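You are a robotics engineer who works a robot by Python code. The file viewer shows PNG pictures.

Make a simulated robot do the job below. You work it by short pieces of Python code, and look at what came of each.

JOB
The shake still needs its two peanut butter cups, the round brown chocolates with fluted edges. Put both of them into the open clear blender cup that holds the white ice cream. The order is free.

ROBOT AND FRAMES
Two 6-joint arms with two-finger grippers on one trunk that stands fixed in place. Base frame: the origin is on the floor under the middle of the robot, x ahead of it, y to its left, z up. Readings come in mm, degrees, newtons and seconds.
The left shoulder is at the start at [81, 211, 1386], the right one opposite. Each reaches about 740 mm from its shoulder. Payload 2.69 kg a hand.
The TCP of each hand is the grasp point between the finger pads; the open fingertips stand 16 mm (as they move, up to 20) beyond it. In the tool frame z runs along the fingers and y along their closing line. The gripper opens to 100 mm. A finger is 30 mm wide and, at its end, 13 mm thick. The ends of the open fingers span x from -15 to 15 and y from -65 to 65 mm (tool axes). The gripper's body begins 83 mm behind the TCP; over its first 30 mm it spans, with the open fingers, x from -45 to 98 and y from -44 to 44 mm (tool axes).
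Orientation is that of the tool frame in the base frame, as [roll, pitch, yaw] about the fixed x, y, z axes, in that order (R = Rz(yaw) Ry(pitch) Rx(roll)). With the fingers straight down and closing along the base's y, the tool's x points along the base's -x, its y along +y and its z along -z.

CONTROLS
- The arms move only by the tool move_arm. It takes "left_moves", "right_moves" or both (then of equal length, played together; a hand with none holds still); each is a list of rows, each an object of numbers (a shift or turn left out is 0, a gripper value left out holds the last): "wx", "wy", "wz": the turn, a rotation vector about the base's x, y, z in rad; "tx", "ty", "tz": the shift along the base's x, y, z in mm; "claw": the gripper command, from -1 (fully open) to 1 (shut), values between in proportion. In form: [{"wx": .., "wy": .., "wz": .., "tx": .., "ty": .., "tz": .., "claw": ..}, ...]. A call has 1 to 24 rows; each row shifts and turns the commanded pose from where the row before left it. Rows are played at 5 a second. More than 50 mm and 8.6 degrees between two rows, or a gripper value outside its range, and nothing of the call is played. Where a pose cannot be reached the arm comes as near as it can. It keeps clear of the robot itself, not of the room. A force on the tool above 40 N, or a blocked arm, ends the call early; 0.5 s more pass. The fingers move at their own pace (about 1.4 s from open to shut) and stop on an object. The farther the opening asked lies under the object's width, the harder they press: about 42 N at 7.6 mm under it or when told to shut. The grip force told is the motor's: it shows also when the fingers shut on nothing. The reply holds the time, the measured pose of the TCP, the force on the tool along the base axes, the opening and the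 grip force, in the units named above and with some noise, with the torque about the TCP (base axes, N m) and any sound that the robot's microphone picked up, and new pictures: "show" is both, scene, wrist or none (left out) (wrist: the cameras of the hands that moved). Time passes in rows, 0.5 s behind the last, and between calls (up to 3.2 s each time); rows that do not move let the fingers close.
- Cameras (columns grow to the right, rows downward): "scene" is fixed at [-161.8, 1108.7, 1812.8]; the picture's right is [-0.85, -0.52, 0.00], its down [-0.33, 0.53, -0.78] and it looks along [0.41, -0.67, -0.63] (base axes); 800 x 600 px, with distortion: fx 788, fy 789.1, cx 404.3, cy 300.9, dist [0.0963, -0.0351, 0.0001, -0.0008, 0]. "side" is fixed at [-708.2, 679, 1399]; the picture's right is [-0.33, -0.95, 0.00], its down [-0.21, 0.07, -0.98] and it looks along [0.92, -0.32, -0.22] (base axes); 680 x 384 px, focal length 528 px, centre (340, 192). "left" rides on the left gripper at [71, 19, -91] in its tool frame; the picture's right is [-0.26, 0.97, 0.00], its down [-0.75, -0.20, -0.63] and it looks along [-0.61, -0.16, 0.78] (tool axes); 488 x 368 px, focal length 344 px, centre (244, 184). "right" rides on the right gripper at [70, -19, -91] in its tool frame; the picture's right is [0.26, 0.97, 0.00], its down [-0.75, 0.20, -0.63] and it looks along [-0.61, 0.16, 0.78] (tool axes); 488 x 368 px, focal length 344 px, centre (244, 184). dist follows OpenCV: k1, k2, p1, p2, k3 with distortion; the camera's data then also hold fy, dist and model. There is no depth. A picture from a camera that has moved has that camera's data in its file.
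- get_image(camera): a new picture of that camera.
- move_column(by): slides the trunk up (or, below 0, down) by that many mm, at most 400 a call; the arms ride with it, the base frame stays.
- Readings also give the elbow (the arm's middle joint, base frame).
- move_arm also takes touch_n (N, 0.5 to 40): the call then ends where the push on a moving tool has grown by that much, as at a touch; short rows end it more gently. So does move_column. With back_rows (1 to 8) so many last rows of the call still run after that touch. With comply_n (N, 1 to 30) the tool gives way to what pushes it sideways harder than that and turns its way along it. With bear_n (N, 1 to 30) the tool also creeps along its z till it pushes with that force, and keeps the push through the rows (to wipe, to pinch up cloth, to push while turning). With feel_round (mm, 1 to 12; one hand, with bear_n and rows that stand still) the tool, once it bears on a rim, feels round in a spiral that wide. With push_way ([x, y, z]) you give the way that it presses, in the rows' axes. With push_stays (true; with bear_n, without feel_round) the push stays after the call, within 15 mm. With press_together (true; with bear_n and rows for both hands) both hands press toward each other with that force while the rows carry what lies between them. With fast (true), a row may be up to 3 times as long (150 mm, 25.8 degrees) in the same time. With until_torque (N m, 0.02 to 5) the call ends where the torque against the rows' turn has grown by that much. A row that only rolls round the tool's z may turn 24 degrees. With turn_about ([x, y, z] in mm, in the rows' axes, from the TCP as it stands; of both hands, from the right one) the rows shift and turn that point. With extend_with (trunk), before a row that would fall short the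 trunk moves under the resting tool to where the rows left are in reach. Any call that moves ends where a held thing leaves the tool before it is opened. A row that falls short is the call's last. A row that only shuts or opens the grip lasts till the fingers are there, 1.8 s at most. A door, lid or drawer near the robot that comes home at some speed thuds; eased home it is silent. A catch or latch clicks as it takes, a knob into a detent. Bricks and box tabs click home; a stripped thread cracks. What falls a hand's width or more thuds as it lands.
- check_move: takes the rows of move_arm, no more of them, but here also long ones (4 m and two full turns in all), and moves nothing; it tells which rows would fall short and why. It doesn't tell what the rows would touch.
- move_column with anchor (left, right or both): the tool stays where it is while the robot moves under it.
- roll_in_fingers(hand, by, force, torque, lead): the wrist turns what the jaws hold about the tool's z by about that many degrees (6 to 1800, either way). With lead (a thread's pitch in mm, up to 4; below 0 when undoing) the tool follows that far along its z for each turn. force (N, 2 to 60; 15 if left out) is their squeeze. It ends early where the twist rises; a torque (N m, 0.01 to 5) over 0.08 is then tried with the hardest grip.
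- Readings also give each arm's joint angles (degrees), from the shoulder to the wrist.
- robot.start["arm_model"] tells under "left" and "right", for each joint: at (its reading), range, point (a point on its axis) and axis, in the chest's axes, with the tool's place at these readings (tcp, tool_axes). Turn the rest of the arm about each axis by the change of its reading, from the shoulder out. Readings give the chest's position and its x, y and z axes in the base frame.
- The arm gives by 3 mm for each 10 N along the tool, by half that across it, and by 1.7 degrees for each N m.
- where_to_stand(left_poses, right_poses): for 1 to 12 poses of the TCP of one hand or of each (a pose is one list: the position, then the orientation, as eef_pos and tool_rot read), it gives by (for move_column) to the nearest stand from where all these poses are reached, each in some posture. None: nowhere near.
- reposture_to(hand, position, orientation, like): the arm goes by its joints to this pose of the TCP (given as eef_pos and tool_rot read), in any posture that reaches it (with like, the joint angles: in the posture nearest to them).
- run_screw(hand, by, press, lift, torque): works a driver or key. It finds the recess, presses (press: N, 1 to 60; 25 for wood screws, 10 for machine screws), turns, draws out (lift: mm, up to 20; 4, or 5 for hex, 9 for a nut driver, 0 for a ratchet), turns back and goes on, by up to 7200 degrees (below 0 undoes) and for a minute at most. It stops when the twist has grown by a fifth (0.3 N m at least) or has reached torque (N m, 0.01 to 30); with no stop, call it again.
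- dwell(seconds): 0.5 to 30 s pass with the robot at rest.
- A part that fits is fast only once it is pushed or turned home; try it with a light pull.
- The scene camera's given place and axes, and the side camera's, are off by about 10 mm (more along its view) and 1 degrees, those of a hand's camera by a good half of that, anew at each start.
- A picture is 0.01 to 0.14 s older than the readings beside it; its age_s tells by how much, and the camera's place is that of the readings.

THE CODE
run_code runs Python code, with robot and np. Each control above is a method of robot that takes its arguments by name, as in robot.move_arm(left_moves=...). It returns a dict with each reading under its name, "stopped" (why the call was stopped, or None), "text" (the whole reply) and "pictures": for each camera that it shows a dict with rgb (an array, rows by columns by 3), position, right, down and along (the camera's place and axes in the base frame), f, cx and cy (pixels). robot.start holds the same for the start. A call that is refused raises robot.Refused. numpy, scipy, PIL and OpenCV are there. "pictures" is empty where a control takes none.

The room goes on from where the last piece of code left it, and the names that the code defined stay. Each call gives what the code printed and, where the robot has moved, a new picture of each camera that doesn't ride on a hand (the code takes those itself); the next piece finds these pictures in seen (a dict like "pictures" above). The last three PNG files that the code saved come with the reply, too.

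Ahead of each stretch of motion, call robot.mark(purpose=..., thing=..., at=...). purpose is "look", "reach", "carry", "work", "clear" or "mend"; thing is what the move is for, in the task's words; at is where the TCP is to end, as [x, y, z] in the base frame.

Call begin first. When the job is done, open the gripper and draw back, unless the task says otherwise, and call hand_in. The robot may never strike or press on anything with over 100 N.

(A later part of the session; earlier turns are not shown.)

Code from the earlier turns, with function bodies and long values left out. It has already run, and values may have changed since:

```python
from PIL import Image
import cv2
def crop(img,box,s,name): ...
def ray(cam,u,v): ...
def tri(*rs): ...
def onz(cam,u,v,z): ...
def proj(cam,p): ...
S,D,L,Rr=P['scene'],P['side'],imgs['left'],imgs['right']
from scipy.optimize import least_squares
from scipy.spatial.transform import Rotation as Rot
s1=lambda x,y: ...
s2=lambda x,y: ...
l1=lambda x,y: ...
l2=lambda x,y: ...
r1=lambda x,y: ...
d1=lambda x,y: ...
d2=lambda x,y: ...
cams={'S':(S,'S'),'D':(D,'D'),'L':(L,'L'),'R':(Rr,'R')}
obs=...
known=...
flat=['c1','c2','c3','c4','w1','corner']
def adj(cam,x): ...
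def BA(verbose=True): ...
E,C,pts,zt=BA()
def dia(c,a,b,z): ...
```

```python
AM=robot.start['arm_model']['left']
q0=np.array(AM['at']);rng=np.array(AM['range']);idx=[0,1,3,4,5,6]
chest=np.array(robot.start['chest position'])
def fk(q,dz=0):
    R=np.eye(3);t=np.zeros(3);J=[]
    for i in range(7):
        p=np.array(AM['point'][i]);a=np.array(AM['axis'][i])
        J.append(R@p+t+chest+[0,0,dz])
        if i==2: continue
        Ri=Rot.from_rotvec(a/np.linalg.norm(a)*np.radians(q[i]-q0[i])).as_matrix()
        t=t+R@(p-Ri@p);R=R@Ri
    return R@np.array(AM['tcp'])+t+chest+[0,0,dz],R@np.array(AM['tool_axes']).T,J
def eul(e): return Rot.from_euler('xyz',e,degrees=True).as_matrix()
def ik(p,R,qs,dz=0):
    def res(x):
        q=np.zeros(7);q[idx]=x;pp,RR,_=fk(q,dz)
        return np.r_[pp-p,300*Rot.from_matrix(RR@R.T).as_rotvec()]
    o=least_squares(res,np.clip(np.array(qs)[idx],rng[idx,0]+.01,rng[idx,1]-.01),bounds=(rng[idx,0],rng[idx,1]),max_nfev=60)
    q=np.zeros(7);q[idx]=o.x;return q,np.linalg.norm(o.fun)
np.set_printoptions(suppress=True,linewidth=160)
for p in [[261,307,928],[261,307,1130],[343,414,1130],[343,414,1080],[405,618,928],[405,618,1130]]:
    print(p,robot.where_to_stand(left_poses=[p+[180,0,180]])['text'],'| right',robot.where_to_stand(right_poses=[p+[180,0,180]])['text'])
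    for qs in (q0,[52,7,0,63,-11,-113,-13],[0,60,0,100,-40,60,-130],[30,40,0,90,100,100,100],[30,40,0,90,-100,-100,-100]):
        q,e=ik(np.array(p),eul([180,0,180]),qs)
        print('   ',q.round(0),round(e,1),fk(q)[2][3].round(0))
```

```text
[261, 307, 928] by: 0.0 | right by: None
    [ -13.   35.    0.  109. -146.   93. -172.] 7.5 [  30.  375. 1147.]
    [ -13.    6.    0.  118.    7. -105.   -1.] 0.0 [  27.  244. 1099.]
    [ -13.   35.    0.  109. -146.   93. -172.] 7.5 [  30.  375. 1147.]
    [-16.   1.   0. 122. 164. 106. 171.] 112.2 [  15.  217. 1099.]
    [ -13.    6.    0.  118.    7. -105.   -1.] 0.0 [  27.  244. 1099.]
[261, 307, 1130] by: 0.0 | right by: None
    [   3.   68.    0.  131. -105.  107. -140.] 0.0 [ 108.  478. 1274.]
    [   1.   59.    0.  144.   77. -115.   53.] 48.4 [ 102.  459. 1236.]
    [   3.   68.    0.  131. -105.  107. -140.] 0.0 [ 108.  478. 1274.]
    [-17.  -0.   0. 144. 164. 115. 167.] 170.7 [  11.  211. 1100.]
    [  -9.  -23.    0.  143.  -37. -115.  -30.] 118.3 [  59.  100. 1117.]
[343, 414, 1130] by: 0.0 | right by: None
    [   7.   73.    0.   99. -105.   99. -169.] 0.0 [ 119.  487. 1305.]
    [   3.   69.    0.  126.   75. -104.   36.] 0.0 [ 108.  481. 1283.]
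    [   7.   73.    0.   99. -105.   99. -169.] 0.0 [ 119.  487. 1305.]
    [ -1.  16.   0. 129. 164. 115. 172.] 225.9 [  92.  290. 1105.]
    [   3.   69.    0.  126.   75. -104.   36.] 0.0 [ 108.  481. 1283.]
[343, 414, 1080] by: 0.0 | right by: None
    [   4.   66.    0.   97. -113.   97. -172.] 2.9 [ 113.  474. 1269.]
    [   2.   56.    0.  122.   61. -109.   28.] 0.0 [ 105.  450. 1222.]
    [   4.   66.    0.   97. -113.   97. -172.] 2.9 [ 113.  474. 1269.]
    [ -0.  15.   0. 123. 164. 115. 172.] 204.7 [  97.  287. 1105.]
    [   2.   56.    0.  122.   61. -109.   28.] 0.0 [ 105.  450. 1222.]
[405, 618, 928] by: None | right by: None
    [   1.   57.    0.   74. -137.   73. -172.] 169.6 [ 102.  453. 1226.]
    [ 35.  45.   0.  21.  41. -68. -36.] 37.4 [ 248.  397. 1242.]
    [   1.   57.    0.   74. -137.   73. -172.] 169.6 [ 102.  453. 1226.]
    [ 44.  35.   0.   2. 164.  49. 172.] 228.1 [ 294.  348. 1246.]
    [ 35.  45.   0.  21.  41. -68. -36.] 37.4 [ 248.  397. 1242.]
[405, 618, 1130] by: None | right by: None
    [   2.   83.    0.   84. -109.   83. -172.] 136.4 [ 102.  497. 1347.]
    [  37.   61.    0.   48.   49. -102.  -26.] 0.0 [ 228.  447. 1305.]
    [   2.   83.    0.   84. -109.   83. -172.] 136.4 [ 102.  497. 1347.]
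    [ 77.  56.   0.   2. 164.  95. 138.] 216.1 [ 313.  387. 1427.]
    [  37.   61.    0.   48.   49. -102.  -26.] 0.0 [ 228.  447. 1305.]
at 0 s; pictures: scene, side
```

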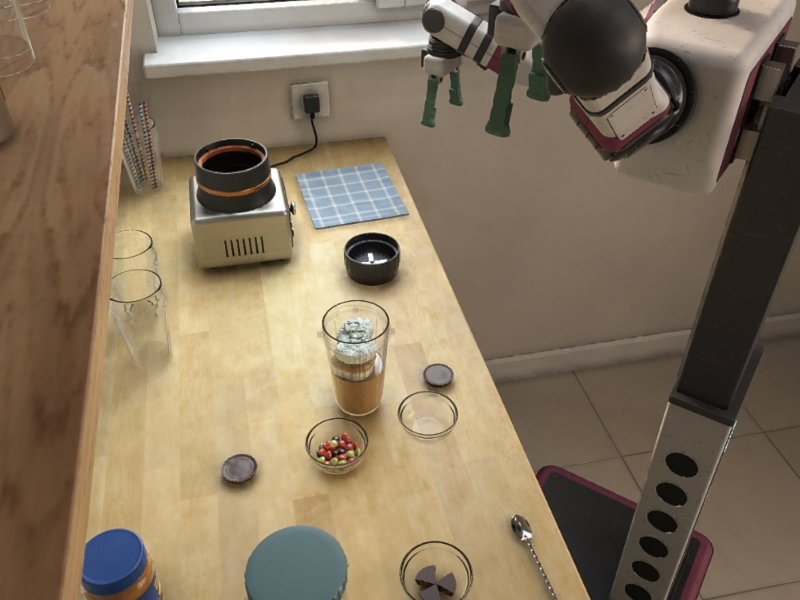

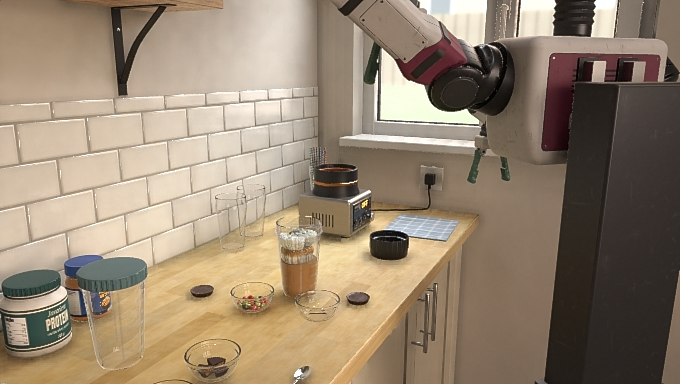

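```python
def ori(yaw,tilt=0):
    # tilt about the closing line; >0: fingers point toward the tool's -x
    return eul([180,0,yaw])@Rot.from_euler('y',-tilt,degrees=True).as_matrix()
print(ori(232,20)[:,2],ori(52,-20)[:,2])
qa=[0,60,0,100,-110,90,-100];qb=[20,50,0,70,40,-100,0]
for yaw in (232,180,142,110,90,70,52):
    print('yaw',yaw)
    for p in [[261,307,929],[261,307,1110],[343,414,1095]]:
        for dz in (0,-100):
            q,e=ik(np.array(p),ori(yaw),qa,dz);q2,e2=ik(np.array(p),ori(yaw),qb,dz)
            print('  ',p,dz,q.round(0),round(e,1),'|',q2.round(0),round(e2,1))
for dz in (0,-60,-120):
    for t in (0,10,15,20,25,30):
        q,e=ik(np.array([405,618,931]),ori(52,-t),qa,dz);q2,e2=ik(np.array([405,618,931]),ori(232,t),qb,dz)
        print(dz,t,q.round(0),round(e,1),'|',q2.round(0),round(e2,1))
for t in (5,10,15,20,25,30):
    print(t,[robot.where_to_stand(left_poses=[[405,618,931]+list(Rot.from_matrix(R).as_euler('xyz',degrees=True))])['text'] for R in (ori(52,-t),ori(232,t))])
```

```text
[ 0.21056863  0.26951555 -0.93969262] [ 0.21056863  0.26951555 -0.93969262]
yaw 232
   [261, 307, 929] 0 [ -13.   34.    0.  108. -146.   93. -122.] 0.0 | [ -13.    6.    0.  118.    7. -105.   51.] 0.0
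   [261, 307, 929] -100 [  -8.   49.    0.  123. -129.  104. -105.] 0.0 | [ -15.   31.    0.  141.   38. -115.   77.] 31.8
   [261, 307, 1110] 0 [   0.   64.    0.  130. -110.  107.  -91.] 0.0 | [  -3.   55.    0.  144.   70. -115.  100.] 43.6
   [261, 307, 1110] -100 [ 13.  83.   0. 132. -86. 104. -81.] 0.0 | [-16. 147.   0. 144. 125. -36.  89.] 40.5
   [343, 414, 1095] 0 [   5.   68.    0.   97. -111.   98. -120.] 0.0 | [   2.   60.    0.  124.   65. -108.   83.] 0.0
   [343, 414, 1095] -100 [  12.   82.    0.   99.  -95.  102. -115.] 0.0 | [  6.  88.   0. 128.  92. -96.  92.] 0.0
yaw 180
   [261, 307, 929] 0 [ -13.   35.    0.  109. -146.   93. -172.] 6.9 | [ -13.    6.    0.  118.    7. -105.   -1.] 0.0
   [261, 307, 929] -100 [  -8.   49.    0.  123. -129.  104. -157.] 0.0 | [ -15.   31.    0.  141.   38. -115.   25.] 31.8
   [261, 307, 1110] 0 [   0.   64.    0.  130. -110.  107. -143.] 0.0 | [  -3.   55.    0.  144.   70. -115.   48.] 43.6
   [261, 307, 1110] -100 [  13.   83.    0.  132.  -86.  104. -133.] 0.0 | [-16. 147.   0. 144. 125. -36.  37.] 40.5
   [343, 414, 1095] 0 [   5.   68.    0.   97. -111.   98. -172.] 0.0 | [   2.   60.    0.  124.   65. -108.   31.] 0.0
   [343, 414, 1095] -100 [  12.   82.    0.   99.  -95.  102. -167.] 0.0 | [  6.  88.   0. 128.  92. -96.  40.] 0.0
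yaw 142
   [261, 307, 929] 0 [ -22.   58.    0.  134. -131.   90. -172.] 143.1 | [ -13.    6.    0.  118.    7. -105.  -39.] 0.0
   [261, 307, 929] -100 [ -10.   61.    0.  137. -120.  101. -172.] 74.0 | [ -15.   31.    0.  141.   38. -115.  -13.] 31.9
   [261, 307, 1110] 0 [   2.   64.    0.  136. -109.  109. -172.] 25.7 | [  -3.   55.    0.  144.   70. -115.   10.] 43.6
   [261, 307, 1110] -100 [  13.   83.    0.  132.  -86.  104. -171.] 0.0 | [-16. 147.   0. 144. 125. -36.  -1.] 40.5
   [343, 414, 1095] 0 [ -59.  147.    0.  112.  -88.    9. -172.] 73.0 | [   2.   60.    0.  124.   65. -108.   -7.] 0.0
   [343, 414, 1095] -100 [  16.   79.    0.  122.  -97.  109. -172.] 96.7 | [  6.  88.   0. 128.  92. -96.   2.] 0.0
yaw 110
   [261, 307, 929] 0 [ -66.  147.    0.  120. -121.   -1. -172.] 159.3 | [ -13.    6.    0.  118.    7. -105.  -71.] 0.0
   [261, 307, 929] -100 [   7.   62.    0.  144. -101.  115. -172.] 176.6 | [ -15.   31.    0.  141.   38. -115.  -45.] 31.9
   [261, 307, 1110] 0 [  16.   67.    0.  144.  -91.  115. -172.] 125.0 | [  -3.   55.    0.  144.   70. -115.  -22.] 43.7
   [261, 307, 1110] -100 [  28.   73.    0.  144.  -77.  115. -172.] 74.2 | [-16. 147.   0. 144. 125. -36. -33.] 40.5
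   [343, 414, 1095] 0 [  13.   71.    0.  144. -100.  115. -172.] 210.8 | [   2.   60.    0.  124.   65. -108.  -39.] 0.0
   [343, 414, 1095] -100 [  24.   77.    0.  144.  -88.  115. -172.] 182.0 | [  6.  88.   0. 128.  92. -96. -30.] 0.0
yaw 90
   [261, 307, 929] 0 [   8.   60.    0.  144.  -98.  115. -172.] 316.6 | [ -13.    6.    0.  118.    7. -105.  -91.] 0.0
   [261, 307, 929] -100 [  18.   64.    0.  144.  -86.  115. -172.] 248.9 | [ -15.   31.    0.  141.   38. -115.  -65.] 31.9
   [261, 307, 1110] 0 [  28.   66.    0.  144.  -75.  115. -172.] 197.2 | [  -3.   55.    0.  144.   70. -115.  -42.] 43.7
   [261, 307, 1110] -100 [  42.   70.    0.  144.  -62.  115. -172.] 139.4 | [-16. 147.   0. 144. 125. -36. -53.] 40.5
   [343, 414, 1095] 0 [  23.   72.    0.  144.  -87.  115. -172.] 274.6 | [   2.   60.    0.  124.   65. -108.  -59.] 0.0
   [343, 414, 1095] -100 [  35.   75.    0.  144.  -74.  115. -172.] 238.4 | [  6.  88.   0. 128.  92. -96. -50.] 0.0
yaw 70
   [261, 307, 929] 0 [ -13.   34.    0.  108. -146.   93.   76.] 0.0 | [ -13.    6.    0.  118.    7. -105. -111.] 0.0
   [261, 307, 929] -100 [  -8.   49.    0.  123. -129.  104.   93.] 0.0 | [ -15.   31.    0.  141.   38. -115.  -85.] 31.9
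   [261, 307, 1110] 0 [   0.   64.    0.  130. -110.  107.  107.] 0.0 | [  -3.   55.    0.  144.   70. -115.  -62.] 43.7
   [261, 307, 1110] -100 [-16. 127.   0. 131. -70.  54. 105.] 0.0 | [-16. 147.   0. 144. 125. -36. -73.] 40.5
   [343, 414, 1095] 0 [   5.   68.    0.   97. -111.   98.   78.] 0.0 | [   2.   60.    0.  124.   65. -108.  -79.] 0.0
   [343, 414, 1095] -100 [ 12.  82.   0.  99. -95. 102.  83.] 0.0 | [  6.  88.   0. 128.  92. -96. -70.] 0.0
yaw 52
   [261, 307, 929] 0 [ -13.   34.    0.  108. -146.   93.   58.] 0.0 | [ -13.    6.    0.  118.    7. -105. -129.] 0.0
   [261, 307, 929] -100 [  -8.   49.    0.  123. -129.  104.   75.] 0.0 | [ -15.   31.    0.  141.   38. -115. -103.] 31.9
   [261, 307, 1110] 0 [   0.   64.    0.  130. -110.  107.   89.] 0.0 | [  -3.   55.    0.  144.   70. -115.  -80.] 43.7
   [261, 307, 1110] -100 [-16. 127.   0. 131. -70.  54.  87.] 0.0 | [-16. 147.   0. 144. 125. -36. -91.] 40.5
   [343, 414, 1095] 0 [   5.   68.    0.   97. -111.   98.   60.] 0.0 | [   2.   60.    0.  124.   65. -108.  -97.] 0.0
   [343, 414, 1095] -100 [ 12.  82.   0.  99. -95. 102.  65.] 0.0 | [  6.  88.   0. 128.  92. -96. -88.] 0.0
0 0 [  35.   54.    0.    2. -128.   60.   -6.] 43.7 | [ 35.  45.   0.  21.  41. -68.  16.] 36.2
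0 10 [  33.   52.    0.    2. -126.   51.   -6.] 18.2 | [ 34.  44.   0.  20.  38. -59.  17.] 10.8
0 15 [  33.   52.    0.    2. -125.   46.   -7.] 6.4 | [ 30.  43.   0.  26.  36. -56.  21.] 0.0
0 20 [  25.   52.    0.   17. -127.   46.    3.] 0.0 | [ 20.  43.   0.  44.  32. -57.  31.] 0.0
0 25 [  18.   52.    0.   29. -131.   44.   13.] 0.0 | [ 15.  42.   0.  51.  27. -54.  37.] 0.0
0 30 [  13.   51.    0.   37. -136.   41.   20.] 0.0 | [ 11.  40.   0.  55.  21. -50.  43.] 0.0
-60 0 [  40.   58.    0.    2. -131.   68.   -5.] 23.1 | [ 40.  50.   0.  21.  41. -76.  15.] 15.8
-60 10 [  31.   58.    0.   16. -128.   64.    2.] 0.0 | [ 25.  50.   0.  46.  41. -75.  28.] 0.0
-60 15 [  22.   58.    0.   32. -127.   63.   11.] 0.0 | [ 18.  50.   0.  57.  39. -73.  34.] 0.0
-60 20 [  16.   59.    0.   41. -128.   59.   18.] 0.0 | [ 13.  49.   0.  64.  36. -70.  39.] 0.0
-60 25 [  11.   59.    0.   48. -130.   56.   24.] 0.0 | [  9.  48.   0.  69.  31. -66.  44.] 0.0
-60 30 [   8.   59.    0.   54. -134.   52.   30.] 0.0 | [  6.  47.   0.  73.  25. -62.  48.] 0.0
-120 0 [  45.   63.    0.    2. -135.   76.   -5.] 7.8 | [ 45.  54.   0.  21.  40. -84.  14.] 0.8
-120 10 [  25.   64.    0.   35. -125.   76.   11.] 0.0 | [ 21.  57.   0.  62.  47. -85.  35.] 0.0
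-120 15 [  18.   65.    0.   45. -124.   72.   18.] 0.0 | [ 15.  57.   0.  70.  45. -82.  40.] 0.0
-120 20 [  13.   66.    0.   52. -124.   68.   23.] 0.0 | [ 10.  57.   0.  76.  42. -78.  45.] 0.0
-120 25 [   9.   67.    0.   59. -126.   64.   29.] 0.0 | [  7.  56.   0.  81.  38. -74.  49.] 0.0
-120 30 [   5.   67.    0.   64. -129.   60.   35.] 0.0 | [  3.  55.   0.  85.  32. -71.  53.] 0.0
5 ['by: -200.0', 'by: -200.0']
10 ['by: -200.0', 'by: -200.0']
15 ['by: -200.0', 'by: -200.0']
20 ['by: -200.0', 'by: -200.0']
25 ['by: -200.0', 'by: -200.0']
30 ['by: -200.0', 'by: -200.0']
at 0 s; pictures: scene, side
```

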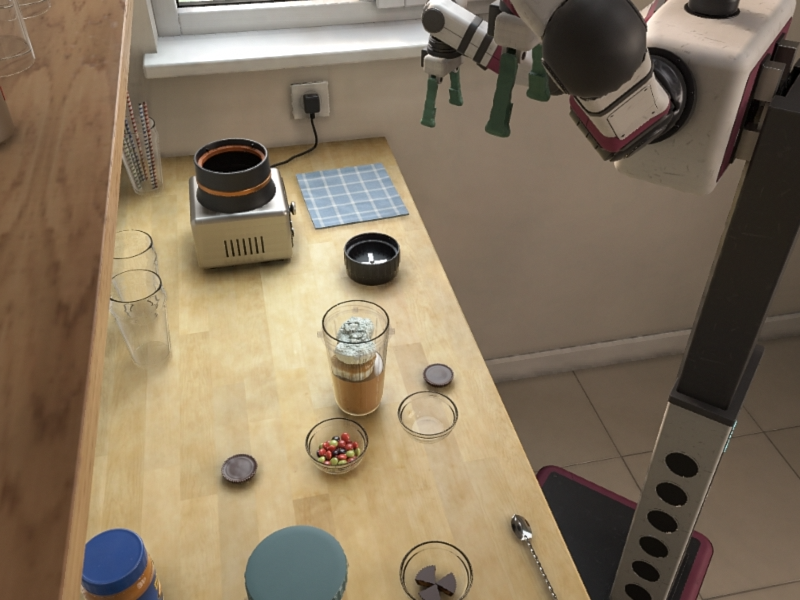

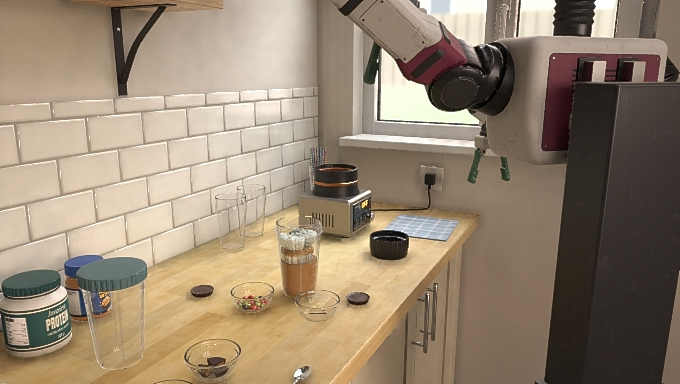

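```python
YAW=242
for p,t in [([261,307,931],0),([261,307,1130],0),([343,414,1095],0),([405,618,933],12),([400,600,1120],12),([343,414,1095],12)]:
    q,e=ik(np.array(p),ori(YAW,t),qa,-120);J=fk(q,-120)[2];print(p,q.round(0),round(e,1),J[3].round(0),J[4].round(0),J[5].round(0))
last=robot.start
def pose(r=None):
    r=r or last;return np.array(r['left_eef_pos'],float),eul(r['left_tool_rot'])
def rows_to(ctrl,R1=None,gap=None,n=None,step=40,start=None):
    # Bezier path through control points, eased
    p0,R0=start or pose();cp=np.array([p0]+[np.array(c,float) for c in ctrl])
    def bez(t):
        c=cp.copy()
        while len(c)>1:c=c[:-1]*(1-t)+c[1:]*t
        return c[0]
    ts=np.linspace(0,1,201);B=np.array([bez(t) for t in ts]);s=np.r_[0,np.cumsum(np.linalg.norm(np.diff(B,axis=0),axis=1))]
    w=Rot.from_matrix(R1@R0.T).as_rotvec() if R1 is not None else np.zeros(3)
    n=n or max(2,int(np.ceil(1.3*max(s[-1]/step,np.degrees(np.linalg.norm(w))/8))))
    u=np.linspace(0,1,n+1);u=0.45*u+0.55*(3*u*u-2*u**3)
    Pp=np.array([np.interp(u*s[-1],s,B[:,k]) for k in range(3)]).T
    out=[]
    for i in range(n):
        d=Pp[i+1]-Pp[i];ww=w*(u[i+1]-u[i])
        r=dict(tx=d[0],ty=d[1],tz=d[2],wx=ww[0],wy=ww[1],wz=ww[2])
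        if gap is not None:r['claw']=1-gap/50
        out.append({k:float(v) for k,v in r.items()})
    rows_to.path=Pp
    return out
robot.mark(purpose='reach',thing='near peanut butter cup',at=[261,307,932])
last=robot.move_column(by=-120);print(last['text'])
rows=rows_to([[245,295,1230],[255,302,1150]],ori(YAW),gap=72)
ck=robot.check_move(left_moves=rows);print(ck['text'])
```

```text
[261, 307, 931] [  -6.   53.    0.  126. -124.  105.  -91.] 0.0 [  71.  443. 1089.] [ 150.  428. 1094.] [ 261.  307. 1136.]
[261, 307, 1130] [ 19.  90.   0. 131. -77. 103. -70.] 0.0 [ 129.  496. 1277.] [ 198.  461. 1299.] [ 261.  307. 1335.]
[343, 414, 1095] [  14.   85.    0.   99.  -93.  104. -105.] 0.0 [ 127.  496. 1246.] [ 205.  506. 1262.] [ 343.  414. 1300.]
[405, 618, 933] [  23.   64.    0.   39. -127.   76. -155.] 0.0 [ 180.  464. 1166.] [ 224.  528. 1147.] [ 385.  580. 1134.]
[400, 600, 1120] [  30.   82.    0.   56. -118.  100. -147.] 0.0 [ 164.  488. 1254.] [ 218.  544. 1271.] [ 380.  562. 1321.]
[343, 414, 1095] [  13.   87.    0.  110. -100.  101.  -96.] 0.0 [ 122.  497. 1257.] [ 201.  492. 1274.] [ 323.  376. 1296.]
time: 2.0
left_eef_pos: [192.9, 257.6, 1265.1]
left_tool_rot: [-179.9, 0.0, -179.9]
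left_ft_force: [-0.5, 0.2, -0.1]
left_wrist_torque: [-0.02, 0.0, 0.01]
left_finger_gap: 100.0
left_grasp_force: 0.0
left_joint angles: [36.2, 125.5, 0.0, 131.6, -39.9, 94.3, -136.8]
left_elbow: [49.7, 445.2, 1432.9]
right_eef_pos: [561.9, -210.8, 974.8]
right_tool_rot: [-180.0, 0.0, 179.8]
right_ft_force: [-0.9, 0.3, 0.0]
right_wrist_torque: [0.01, 0.06, -0.01]
right_finger_gap: 100.0
right_grasp_force: 0.2
right_joint angles: [52.8, 6.5, 0.0, 63.3, 11.6, -113.5, 13.3]
right_elbow: [327.0, -202.6, 1110.4]
trunk travel left (down, up): [-820.0, 120.0]
chest position: [-0.0, 0.3, 1261.9]
chest axes: [[1.0, 0.0, 0.0001], [0.0, 1.0, 0.0001], [-0.0001, -0.0001, 1.0]]
every row is in reach
at 2 s; pictures: scene, side
```

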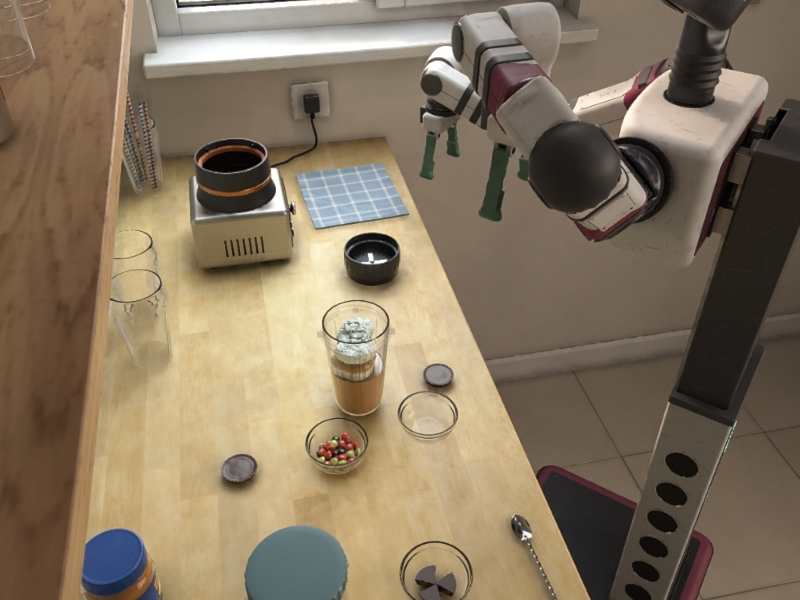

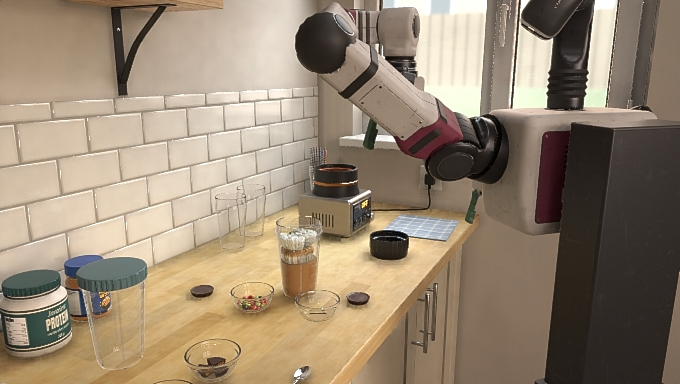

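```python
def frames(q,dz):
    R=np.eye(3);t=np.zeros(3);out=[]
    for i in range(7):
        p=np.array(AM['point'][i]);a=np.array(AM['axis'][i])
        out.append((R@p+t+chest+[0,0,dz],R@a))
        if i==2: continue
        Ri=Rot.from_rotvec(a/np.linalg.norm(a)*np.radians(q[i]-q0[i])).as_matrix()
        t=t+R@(p-Ri@p);R=R@Ri
    return out
def skel(q,dz):
    F=frames(q,dz);p4,a4=F[4];w=F[5][0]
    e=p4+a4*((w-p4)@a4);b=p4+a4*((F[3][0]-p4)@a4)
    return [F[1][0],F[3][0],b,e,w,F[6][0]]
th=np.linspace(0,2*np.pi,72);RIM=np.c_[342.6+48.5*np.cos(th),413.8+48.5*np.sin(th),np.full(72,1073.4)]
def segd(a,b,Pn=RIM):
    t=np.clip((Pn-a)@(b-a)/((b-a)@(b-a)),0,1);return np.linalg.norm(Pn-a-t[:,None]*(b-a),axis=1).min().round(0)
for p,y,t in [([261,307,931],242,0),([261,307,931],242,6),([261,307,933],242,12),([405,618,933],242,12),([405,618,933],242,8)]:
    q,e=ik(np.array(p),ori(y,t),qa,-120);K=skel(q,-120);print(p,t,q.round(0),round(e,1),[k.round(0).tolist() for k in K],[segd(K[i],K[i+1]) for i in range(5)])
K=skel(np.array(last['left_joint angles']),-120)
for c,n,box,s,f in [('S','scene',(400,0,700,260),4,'a.png'),('D','side',(280,0,520,200),5,'b.png')]:
    im=np.array(Image.fromarray(seen[n]['rgb']).crop(box).resize(((box[2]-box[0])*s,(box[3]-box[1])*s),Image.BICUBIC))
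    uv=[tuple(((proj(C[c],k)-box[:2])*s).astype(int).tolist()) for k in K]
    for a,b in zip(uv,uv[1:]):cv2.line(im,a,b,(0,255,0),2)
    for k,u in zip(K,uv):cv2.circle(im,u,int(s*40*C[c]['f']/((k-C[c]['position'])@C[c]['along'])),(0,255,255),1)
    Image.fromarray(im).save(f)
```

```text
[261, 307, 931] 0 [  -6.   53.    0.  126. -124.  105.  -91.] 0.0 [[68.0, 212.0, 1263.0], [71.0, 443.0, 1089.0], [85.0, 461.0, 1074.0], [287.0, 358.0, 1136.0], [261.0, 307.0, 1136.0], [261.0, 307.0, 1081.0]] [np.float64(225.0), np.float64(213.0), np.float64(69.0), np.float64(70.0), np.float64(86.0)]
[261, 307, 931] 6 [  -6.   50.    0.  131. -132.  110.  -90.] 0.0 [[68.0, 212.0, 1263.0], [70.0, 433.0, 1076.0], [86.0, 449.0, 1061.0], [278.0, 338.0, 1141.0], [251.0, 288.0, 1135.0], [254.0, 293.0, 1080.0]] [np.float64(224.0), np.float64(211.0), np.float64(83.0), np.float64(85.0), np.float64(102.0)]
[261, 307, 933] 12 [  -6.   46.    0.  135. -141.  115.  -91.] 0.5 [[68.0, 212.0, 1263.0], [68.0, 420.0, 1062.0], [86.0, 435.0, 1047.0], [266.0, 320.0, 1145.0], [241.0, 270.0, 1133.0], [246.0, 280.0, 1080.0]] [np.float64(226.0), np.float64(211.0), np.float64(99.0), np.float64(102.0), np.float64(117.0)]
[405, 618, 933] 12 [  23.   64.    0.   39. -127.   76. -155.] 0.0 [[77.0, 212.0, 1264.0], [180.0, 464.0, 1166.0], [165.0, 482.0, 1151.0], [350.0, 625.0, 1139.0], [385.0, 580.0, 1134.0], [390.0, 590.0, 1080.0]] [np.float64(153.0), np.float64(153.0), np.float64(135.0), np.float64(137.0), np.float64(133.0)]
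[405, 618, 933] 8 [  29.   64.    0.   30. -128.   78. -161.] 0.0 [[79.0, 212.0, 1265.0], [198.0, 459.0, 1174.0], [182.0, 474.0, 1158.0], [353.0, 635.0, 1139.0], [392.0, 593.0, 1136.0], [395.0, 600.0, 1082.0]] [np.float64(144.0), np.float64(144.0), np.float64(131.0), np.float64(151.0), np.float64(144.0)]
at 2 s; pictures: a.png, b.png
```

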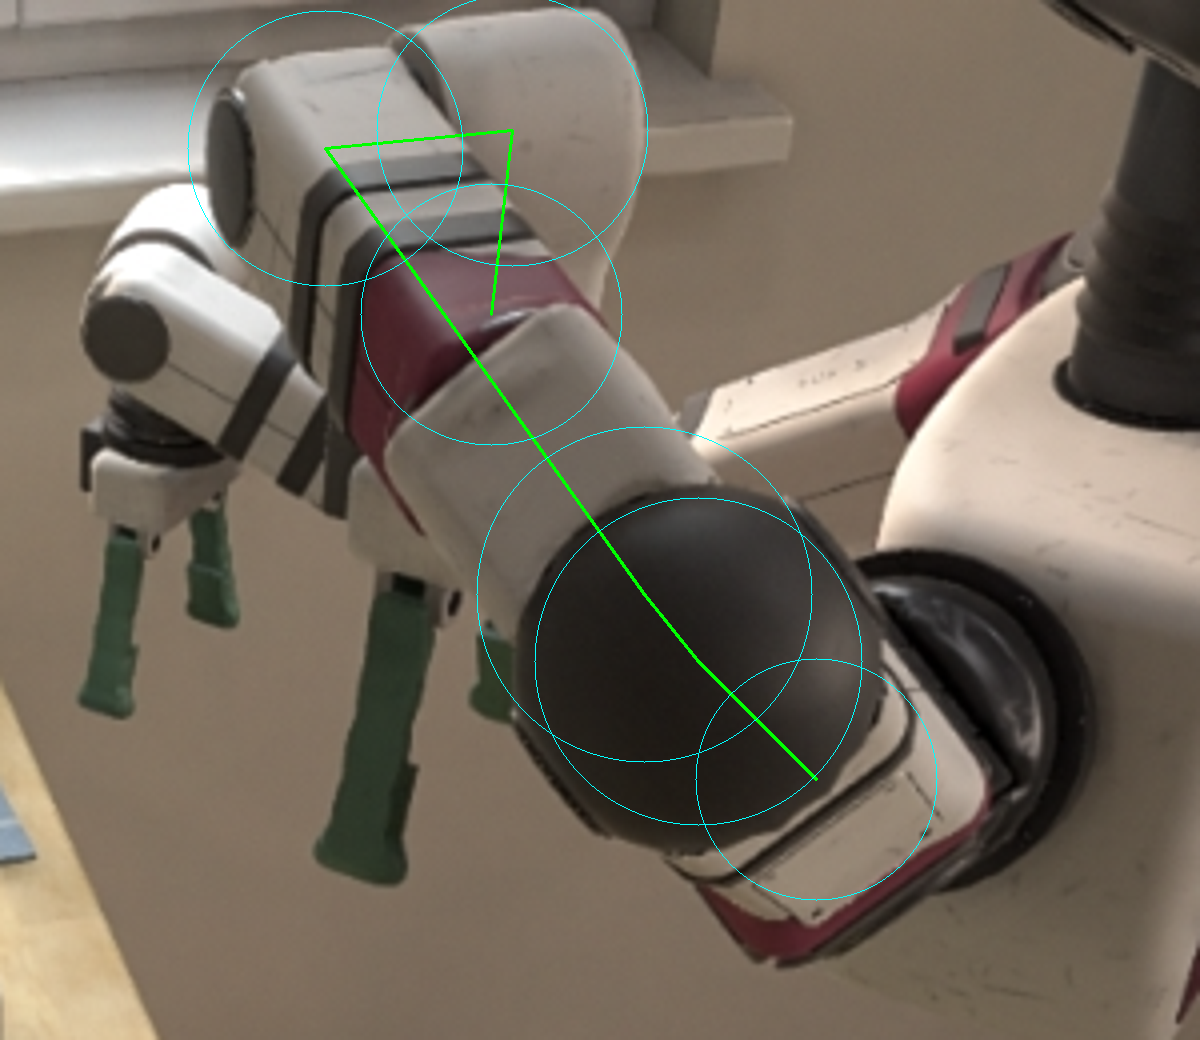

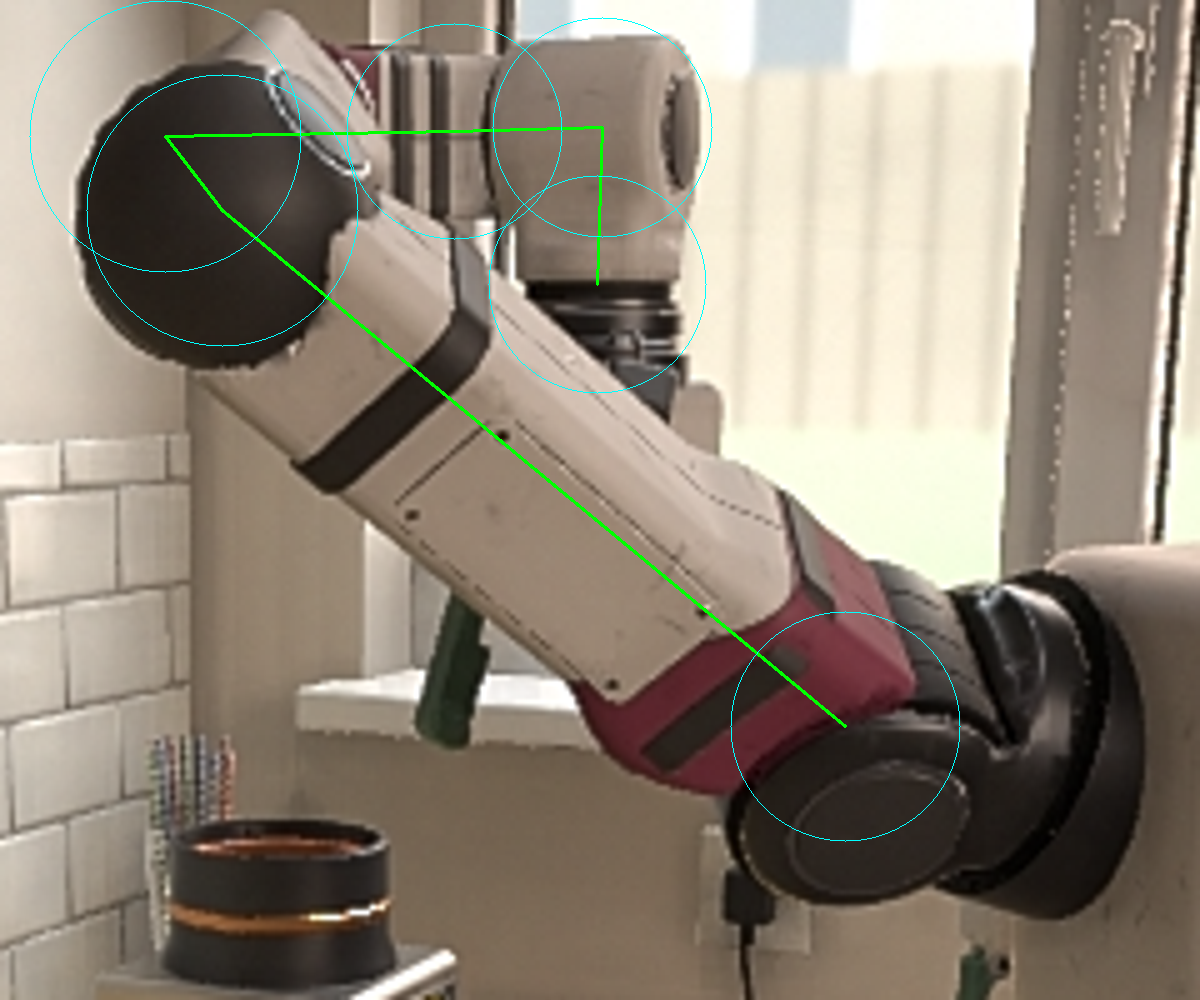

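```python
RA=ori(YAW,4)
rows=rows_to([[245,295,1225],[256,302,1140]],RA,gap=72)
print(len(rows),robot.check_move(left_moves=rows)['text'])
last=robot.move_arm(left_moves=rows,show='wrist');print(last['text'])
L1=robot.get_image(camera='left')['pictures']['left']
crop(L1['rgb'],(0,0,488,368),3,'a.png')
c=adj(L1,E['L'])
for n in ['A','B','rim','empty','candy','w1']:print(n,proj(c,pts[n])*3)
```

```text
11 every row is in reach
time: 4.7
left_eef_pos: [254.9, 301.1, 1138.5]
left_tool_rot: [-179.9, 4.1, -118.1]
left_ft_force: [0.7, -0.3, 0.5]
left_wrist_torque: [0.02, -0.02, 0.01]
left_finger_gap: 72.1
left_grasp_force: 0.0
left_joint angles: [2.7, 122.4, 0.0, 134.2, -68.0, 70.9, -77.2]
left_elbow: [95.9, 456.7, 1414.1]
right_eef_pos: [562.4, -212.4, 975.0]
right_tool_rot: [-180.0, 0.0, 179.9]
right_ft_force: [0.1, 0.2, 0.0]
right_wrist_torque: [0.03, -0.03, -0.01]
right_finger_gap: 100.0
right_grasp_force: 0.1
right_joint angles: [52.7, 6.5, 0.0, 63.3, 11.6, -113.5, 13.3]
right_elbow: [327.0, -202.6, 1110.4]
left joints allow a turn about the tool's z of: [90.0, -250.0]
trunk travel left (down, up): [-820.0, 120.0]
chest position: [0.4, 0.3, 1261.8]
chest axes: [[1.0, 0.0, -0.0002], [0.0, 1.0, 0.0], [0.0002, 0.0, 1.0]]
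A [719.75183069 -18.31190979]
B [944.35569986 721.97276103]
rim [779.21574959 745.03308237]
empty [1069.52500989  189.33252485]
candy [1039.23978663  549.37447992]
w1 [394.65205462 -12.89665678]
at 5 s; pictures: scene, side, a.png
```

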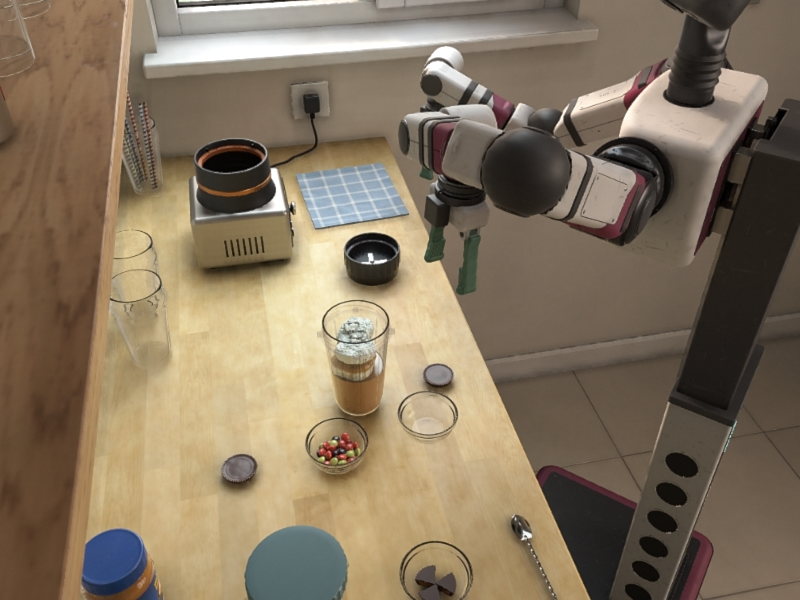

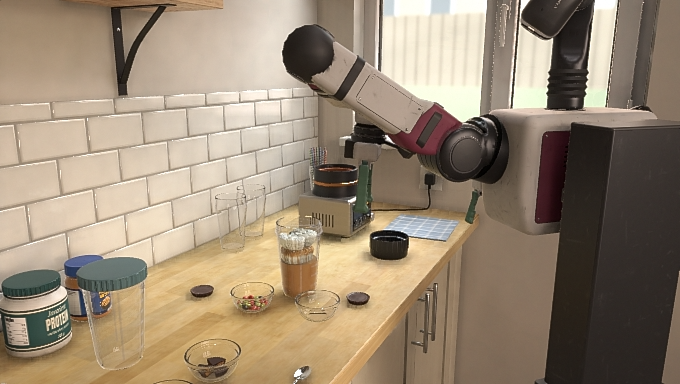

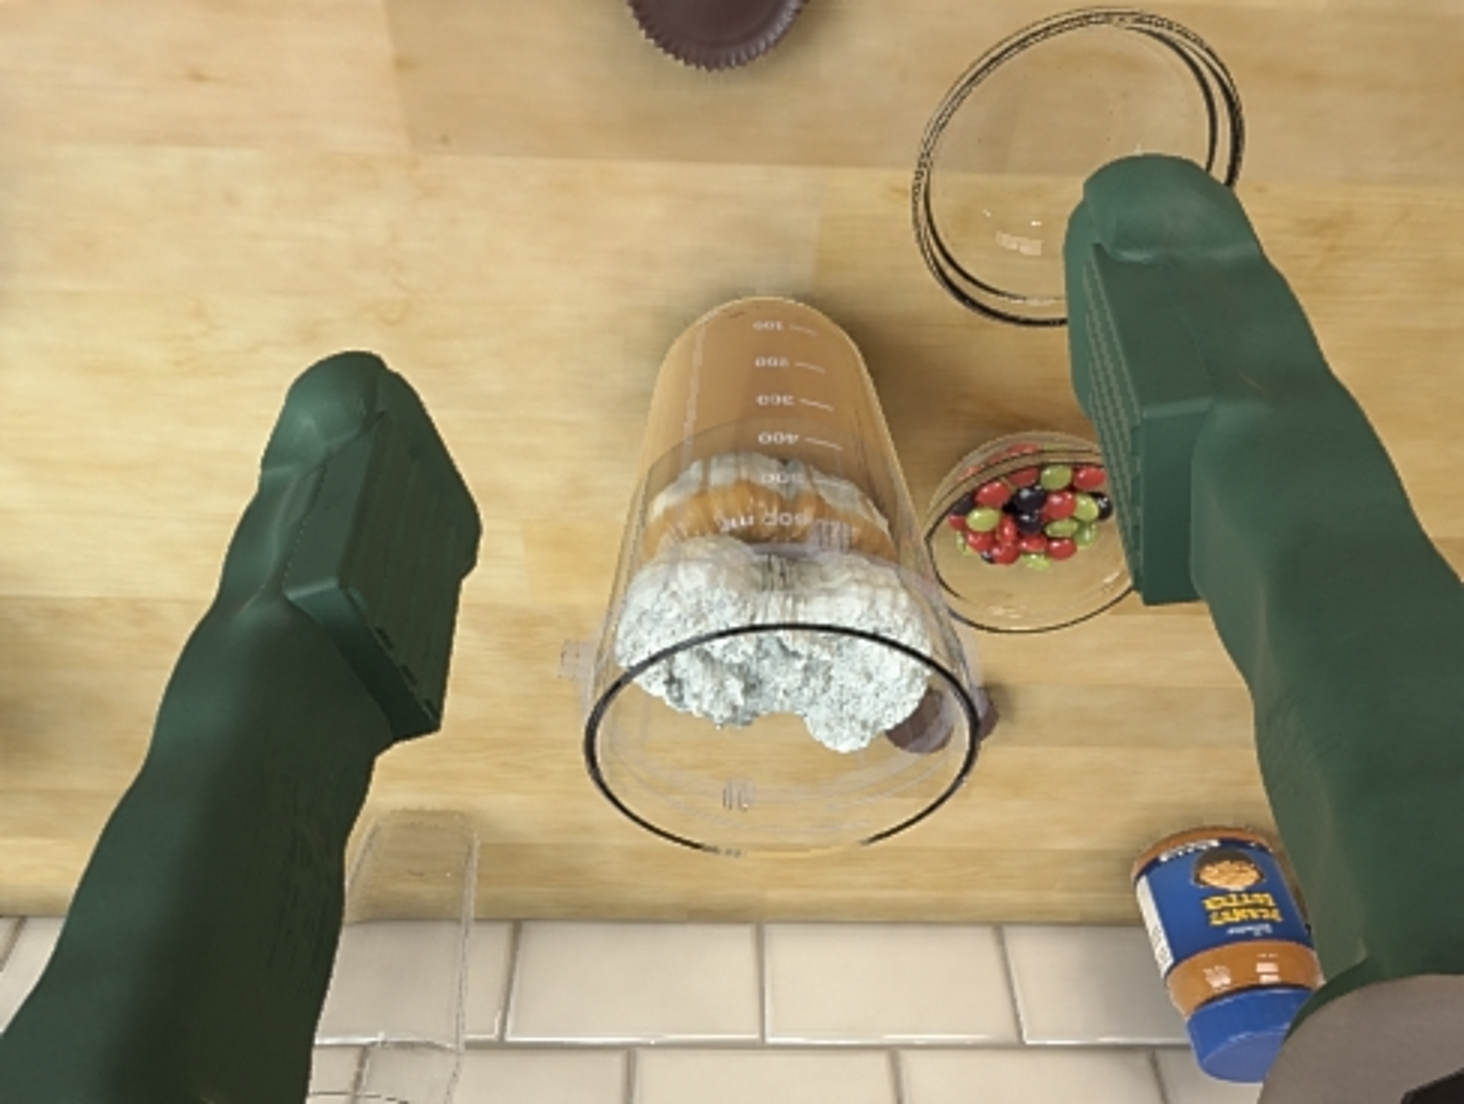

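```python
def trace(rows,q=None,start=None,dz=-120,show=True):
    p,R=start or pose();q=np.array(last['left_joint angles']) if q is None else q
    for r in rows:
        p=p+[r['tx'],r['ty'],r['tz']];R=Rot.from_rotvec([r['wx'],r['wy'],r['wz']]).as_matrix()@R
        q,e=ik(p,R,q,dz);K=skel(q,dz)
        if show:print(p.round(0),q.round(0),round(e,1),'elbow',K[1].round(0),'fa',K[3].round(0),[float(segd(K[i],K[i+1])) for i in range(5)])
    return q,(p,R)
rows=rows_to([[261.4,307.5,1050],[261.4,307.5,932]],RA,step=25)
print(robot.check_move(left_moves=rows)['text'])
q,st=trace(rows)
```

```text
left hand would fall short: row 6, 7, 8, 9, 10, 11 (row 6: joint 2 at its end (1 is at the shoulder); short by 19.0 mm and 0.0 degrees; another posture of the arm reaches the last pose; with extend_with the robot looks for a place from which the rows are in reach)
[ 256.  302. 1127.] [ -2. 125.   0. 134. -70.  66. -77.] 0.0 elbow [ 100.  449. 1425.] fa [ 286.  332. 1336.] [342.0, 403.0, 268.0, 268.0, 229.0]
[ 257.  303. 1112.] [ -8. 128.   0. 135. -71.  59. -78.] 0.0 elbow [ 109.  440. 1436.] fa [ 287.  333. 1320.] [344.0, 407.0, 252.0, 252.0, 214.0]
[ 258.  304. 1093.] [-16. 133.   0. 135. -73.  49. -77.] 0.0 elbow [ 126.  426. 1448.] fa [ 288.  334. 1301.] [346.0, 410.0, 233.0, 233.0, 197.0]
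[ 259.  305. 1071.] [-25. 140.   0. 134. -75.  39. -76.] 0.0 elbow [ 152.  406. 1458.] fa [ 290.  334. 1279.] [347.0, 409.0, 211.0, 211.0, 177.0]
[ 260.  306. 1047.] [-34. 147.   0. 133. -77.  28. -73.] 0.0 elbow [ 186.  382. 1461.] fa [ 293.  333. 1256.] [347.0, 402.0, 188.0, 188.0, 158.0]
[ 260.  306. 1023.] [-40. 147.   0. 131. -80.  23. -73.] 10.7 elbow [ 198.  386. 1450.] fa [ 292.  345. 1236.] [343.0, 387.0, 167.0, 167.0, 139.0]
[ 261.  307. 1000.] [-46. 147.   0. 128. -81.  19. -74.] 21.9 elbow [ 208.  390. 1437.] fa [ 291.  358. 1218.] [338.0, 372.0, 147.0, 147.0, 120.0]
[261. 307. 978.] [-51. 147.   0. 125. -79.  15. -79.] 32.6 elbow [ 216.  394. 1424.] fa [ 289.  372. 1200.] [331.0, 357.0, 128.0, 128.0, 103.0]
[261. 307. 959.] [-57. 147.   0. 122. -74.  11. -86.] 41.8 elbow [ 223.  398. 1411.] fa [ 286.  386. 1182.] [323.0, 342.0, 110.0, 110.0, 87.0]
[261. 307. 943.] [-62. 147.   0. 120. -66.   7. -96.] 48.5 elbow [ 229.  402. 1397.] fa [ 278.  399. 1165.] [314.0, 327.0, 93.0, 93.0, 73.0]
[261. 308. 932.] [ -66.  147.    0.  119.  -58.    3. -105.] 52.4 elbow [ 232.  405. 1386.] fa [ 270.  407. 1152.] [308.0, 316.0, 83.0, 83.0, 65.0]
at 5 s; pictures: scene, side
```

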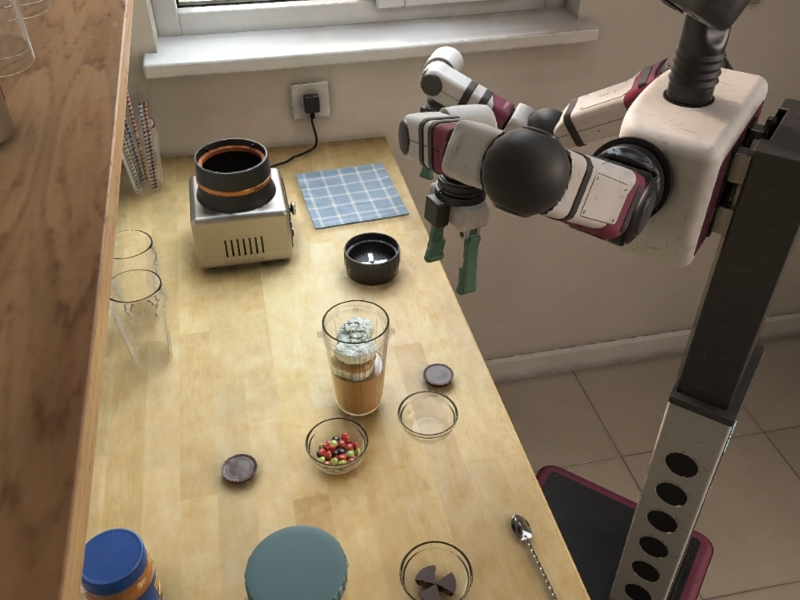

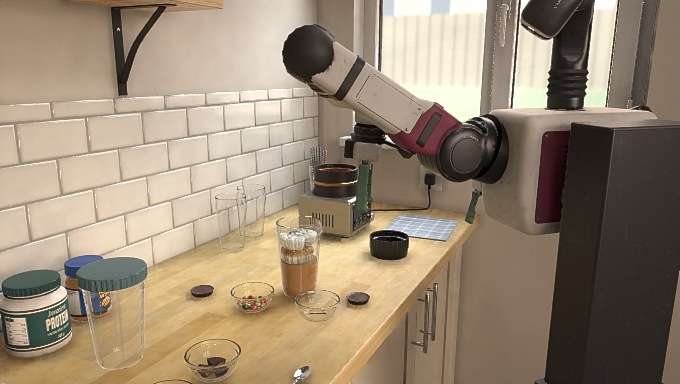

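```python
qc=np.array(last['left_joint angles'])
for tgt in ([258,304,1100],[260,306,1050],[259,304,990]):
    qt,e=ik(np.array(tgt),RA,qa,-120);print(tgt,qt.round(1),e)
    for u in np.linspace(0,1,9):
        q=qc+(qt-qc)*u;p,R,_=fk(q,-120);K=skel(q,-120)
        print('  ',p.round(0),R[:,2].round(2),[float(segd(K[i],K[i+1])) for i in range(5)],segd(K[5],p))
```

```text
[258, 304, 1100] [ 19.5  78.9   0.  135.9 -86.9 111.7 -64.6] 1.6768141615653532e-13
   [ 254.  300. 1141.] [ 0.03  0.06 -1.  ] [340.0, 400.0, 281.0, 281.0, 241.0] 117.0
   [ 250.  304. 1137.] [ 0.03  0.06 -1.  ] [334.0, 382.0, 276.0, 276.0, 237.0] 114.0
   [ 248.  307. 1132.] [ 0.02  0.05 -1.  ] [326.0, 362.0, 270.0, 270.0, 232.0] 111.0
   [ 247.  309. 1127.] [ 0.02  0.05 -1.  ] [316.0, 341.0, 265.0, 265.0, 227.0] 107.0
   [ 248.  310. 1121.] [ 0.02  0.05 -1.  ] [303.0, 318.0, 259.0, 259.0, 221.0] 104.0
   [ 249.  310. 1116.] [ 0.02  0.05 -1.  ] [287.0, 293.0, 250.0, 254.0, 216.0] 101.0
   [ 251.  309. 1110.] [ 0.02  0.05 -1.  ] [268.0, 268.0, 236.0, 249.0, 211.0] 98.0
   [ 254.  307. 1105.] [ 0.03  0.06 -1.  ] [246.0, 241.0, 220.0, 244.0, 207.0] 95.0
   [ 258.  304. 1100.] [ 0.03  0.06 -1.  ] [221.0, 214.0, 201.0, 240.0, 203.0] 94.0
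[260, 306, 1050] [ 10.7  71.6   0.  135.9 -99.2 111.5 -69.6] 4.646108887808094e-13
   [ 254.  300. 1141.] [ 0.03  0.06 -1.  ] [340.0, 400.0, 281.0, 281.0, 241.0] 117.0
   [ 251.  307. 1131.] [ 0.03  0.06 -1.  ] [333.0, 378.0, 270.0, 270.0, 230.0] 109.0
   [ 249.  312. 1120.] [ 0.02  0.06 -1.  ] [323.0, 354.0, 258.0, 258.0, 219.0] 101.0
   [ 249.  316. 1108.] [ 0.02  0.06 -1.  ] [310.0, 328.0, 246.0, 246.0, 208.0] 94.0
   [ 250.  318. 1096.] [ 0.02  0.06 -1.  ] [294.0, 301.0, 234.0, 234.0, 196.0] 88.0
   [ 251.  318. 1084.] [ 0.02  0.06 -1.  ] [275.0, 274.0, 219.0, 222.0, 185.0] 85.0
   [ 254.  316. 1072.] [ 0.03  0.06 -1.  ] [253.0, 246.0, 202.0, 211.0, 175.0] 84.0
   [ 257.  312. 1061.] [ 0.03  0.06 -1.  ] [229.0, 218.0, 182.0, 200.0, 167.0] 85.0
   [ 260.  306. 1050.] [ 0.03  0.06 -1.  ] [204.0, 191.0, 160.0, 191.0, 160.0] 89.0
[259, 304, 990] [   1.6   60.6    0.   134.3 -115.1  112.1  -78.3] 6.724282737624625e-13
   [ 254.  300. 1141.] [ 0.03  0.06 -1.  ] [340.0, 400.0, 281.0, 281.0, 241.0] 117.0
   [ 252.  310. 1123.] [ 0.03  0.06 -1.  ] [331.0, 372.0, 262.0, 262.0, 223.0] 102.0
   [ 252.  318. 1105.] [ 0.03  0.06 -1.  ] [318.0, 342.0, 243.0, 243.0, 204.0] 89.0
   [ 253.  323. 1086.] [ 0.03  0.06 -1.  ] [301.0, 311.0, 223.0, 223.0, 185.0] 80.0
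   [ 255.  326. 1066.] [ 0.04  0.06 -1.  ] [281.0, 280.0, 204.0, 204.0, 166.0] 76.0
   [ 257.  325. 1046.] [ 0.04  0.06 -1.  ] [259.0, 251.0, 182.0, 184.0, 150.0] 77.0
   [ 258.  321. 1026.] [ 0.04  0.07 -1.  ] [236.0, 225.0, 159.0, 166.0, 135.0] 80.0
   [ 259.  314. 1008.] [ 0.04  0.06 -1.  ] [216.0, 202.0, 136.0, 149.0, 125.0] 86.0
   [259. 304. 990.] [ 0.03  0.06 -1.  ] [201.0, 185.0, 116.0, 134.0, 120.0] 95.0
at 5 s; pictures: none, as the robot has not moved
```

```python
tgt=[260,306,1050];qt,e=ik(np.array(tgt),RA,qa,-120)
last=robot.reposture_to(hand='left',position=tgt,orientation=Rot.from_matrix(RA).as_euler('xyz',degrees=True).tolist(),like=qt.tolist());print(last['text'])
if last['stopped'] is None and np.abs(np.array(last['left_joint angles'])-qt).max()<8:
    rows=rows_to([[260.5,306.5,965]],RA,step=30)
    ck=robot.check_move(left_moves=rows)['text'];print(ck)
    if 'every row' in ck:
        last=robot.move_arm(left_moves=rows);print(last['text'])
L2=robot.get_image(camera='left')['pictures']['left']
def overlay(Lx,circles,name='a.png',s=3,extra=()):
    c=adj(Lx,E['L']);im=np.array(Image.fromarray(Lx['rgb']).resize((488*s,368*s),Image.BICUBIC))
    for ctr,r in circles:
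        for t in np.linspace(0,2*np.pi,36):
            cv2.circle(im,tuple((proj(c,np.array(ctr)+[r*np.cos(t),r*np.sin(t),0])*s).astype(int).tolist()),2,(0,255,0),-1)
    for p in extra:cv2.circle(im,tuple((proj(c,p)*s).astype(int).tolist()),4,(255,0,0),-1)
    Image.fromarray(im).save(name)
p,R=pose();g=last['left_finger_gap']/2
overlay(L2,[(pts['A'],25)],extra=[p+R@[x,y,18] for x in(-15,0,15) for y in(-g,g)])
```

```text
time: 6.6
left_eef_pos: [259.5, 306.0, 1050.1]
left_tool_rot: [-179.8, 4.0, -118.0]
left_ft_force: [0.0, -0.7, 0.5]
left_wrist_torque: [-0.01, 0.01, -0.04]
left_finger_gap: 72.1
left_grasp_force: 0.1
left_joint angles: [10.5, 72.2, 0.0, 136.1, -99.0, 110.8, -69.5]
left_elbow: [131.4, 483.2, 1182.8]
right_eef_pos: [562.4, -212.5, 975.0]
right_tool_rot: [-180.0, 0.0, 179.8]
right_ft_force: [-0.2, 0.6, 0.2]
right_wrist_torque: [-0.06, -0.01, 0.0]
right_finger_gap: 100.0
right_grasp_force: 0.0
right_joint angles: [52.7, 6.5, 0.0, 63.3, 11.5, -113.5, 13.3]
right_elbow: [327.0, -202.6, 1110.4]
trunk travel left (down, up): [-820.0, 120.0]
chest position: [0.5, 0.4, 1261.8]
chest axes: [[1.0, -0.0001, -0.0003], [0.0001, 1.0, -0.0001], [0.0003, 0.0001, 1.0]]
every row is in reach
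time: 7.9
left_eef_pos: [260.5, 307.4, 965.0]
left_tool_rot: [179.7, 4.2, -118.1]
left_ft_force: [0.6, 0.2, 0.5]
left_wrist_torque: [0.01, 0.03, 0.0]
left_finger_gap: 72.1
left_grasp_force: 0.1
left_joint angles: [-1.7, 57.0, 0.0, 132.0, -121.1, 110.9, -83.4]
left_elbow: [90.8, 452.1, 1103.7]
right_eef_pos: [562.4, -212.3, 975.1]
right_tool_rot: [-180.0, 0.0, 179.9]
right_ft_force: [0.1, 0.3, 1.0]
right_wrist_torque: [-0.01, -0.02, 0.0]
right_finger_gap: 100.0
right_grasp_force: 0.1
right_joint angles: [52.7, 6.5, 0.0, 63.3, 11.6, -113.5, 13.3]
right_elbow: [327.0, -202.6, 1110.4]
left joints allow a turn about the tool's z of: [80.0, -250.0]
trunk travel left (down, up): [-820.0, 120.0]
chest position: [0.3, 0.5, 1261.8]
chest axes: [[1.0, 0.0, -0.0002], [0.0, 1.0, -0.0002], [0.0002, 0.0002, 1.0]]
at 8 s; pictures: scene, side, a.png
```

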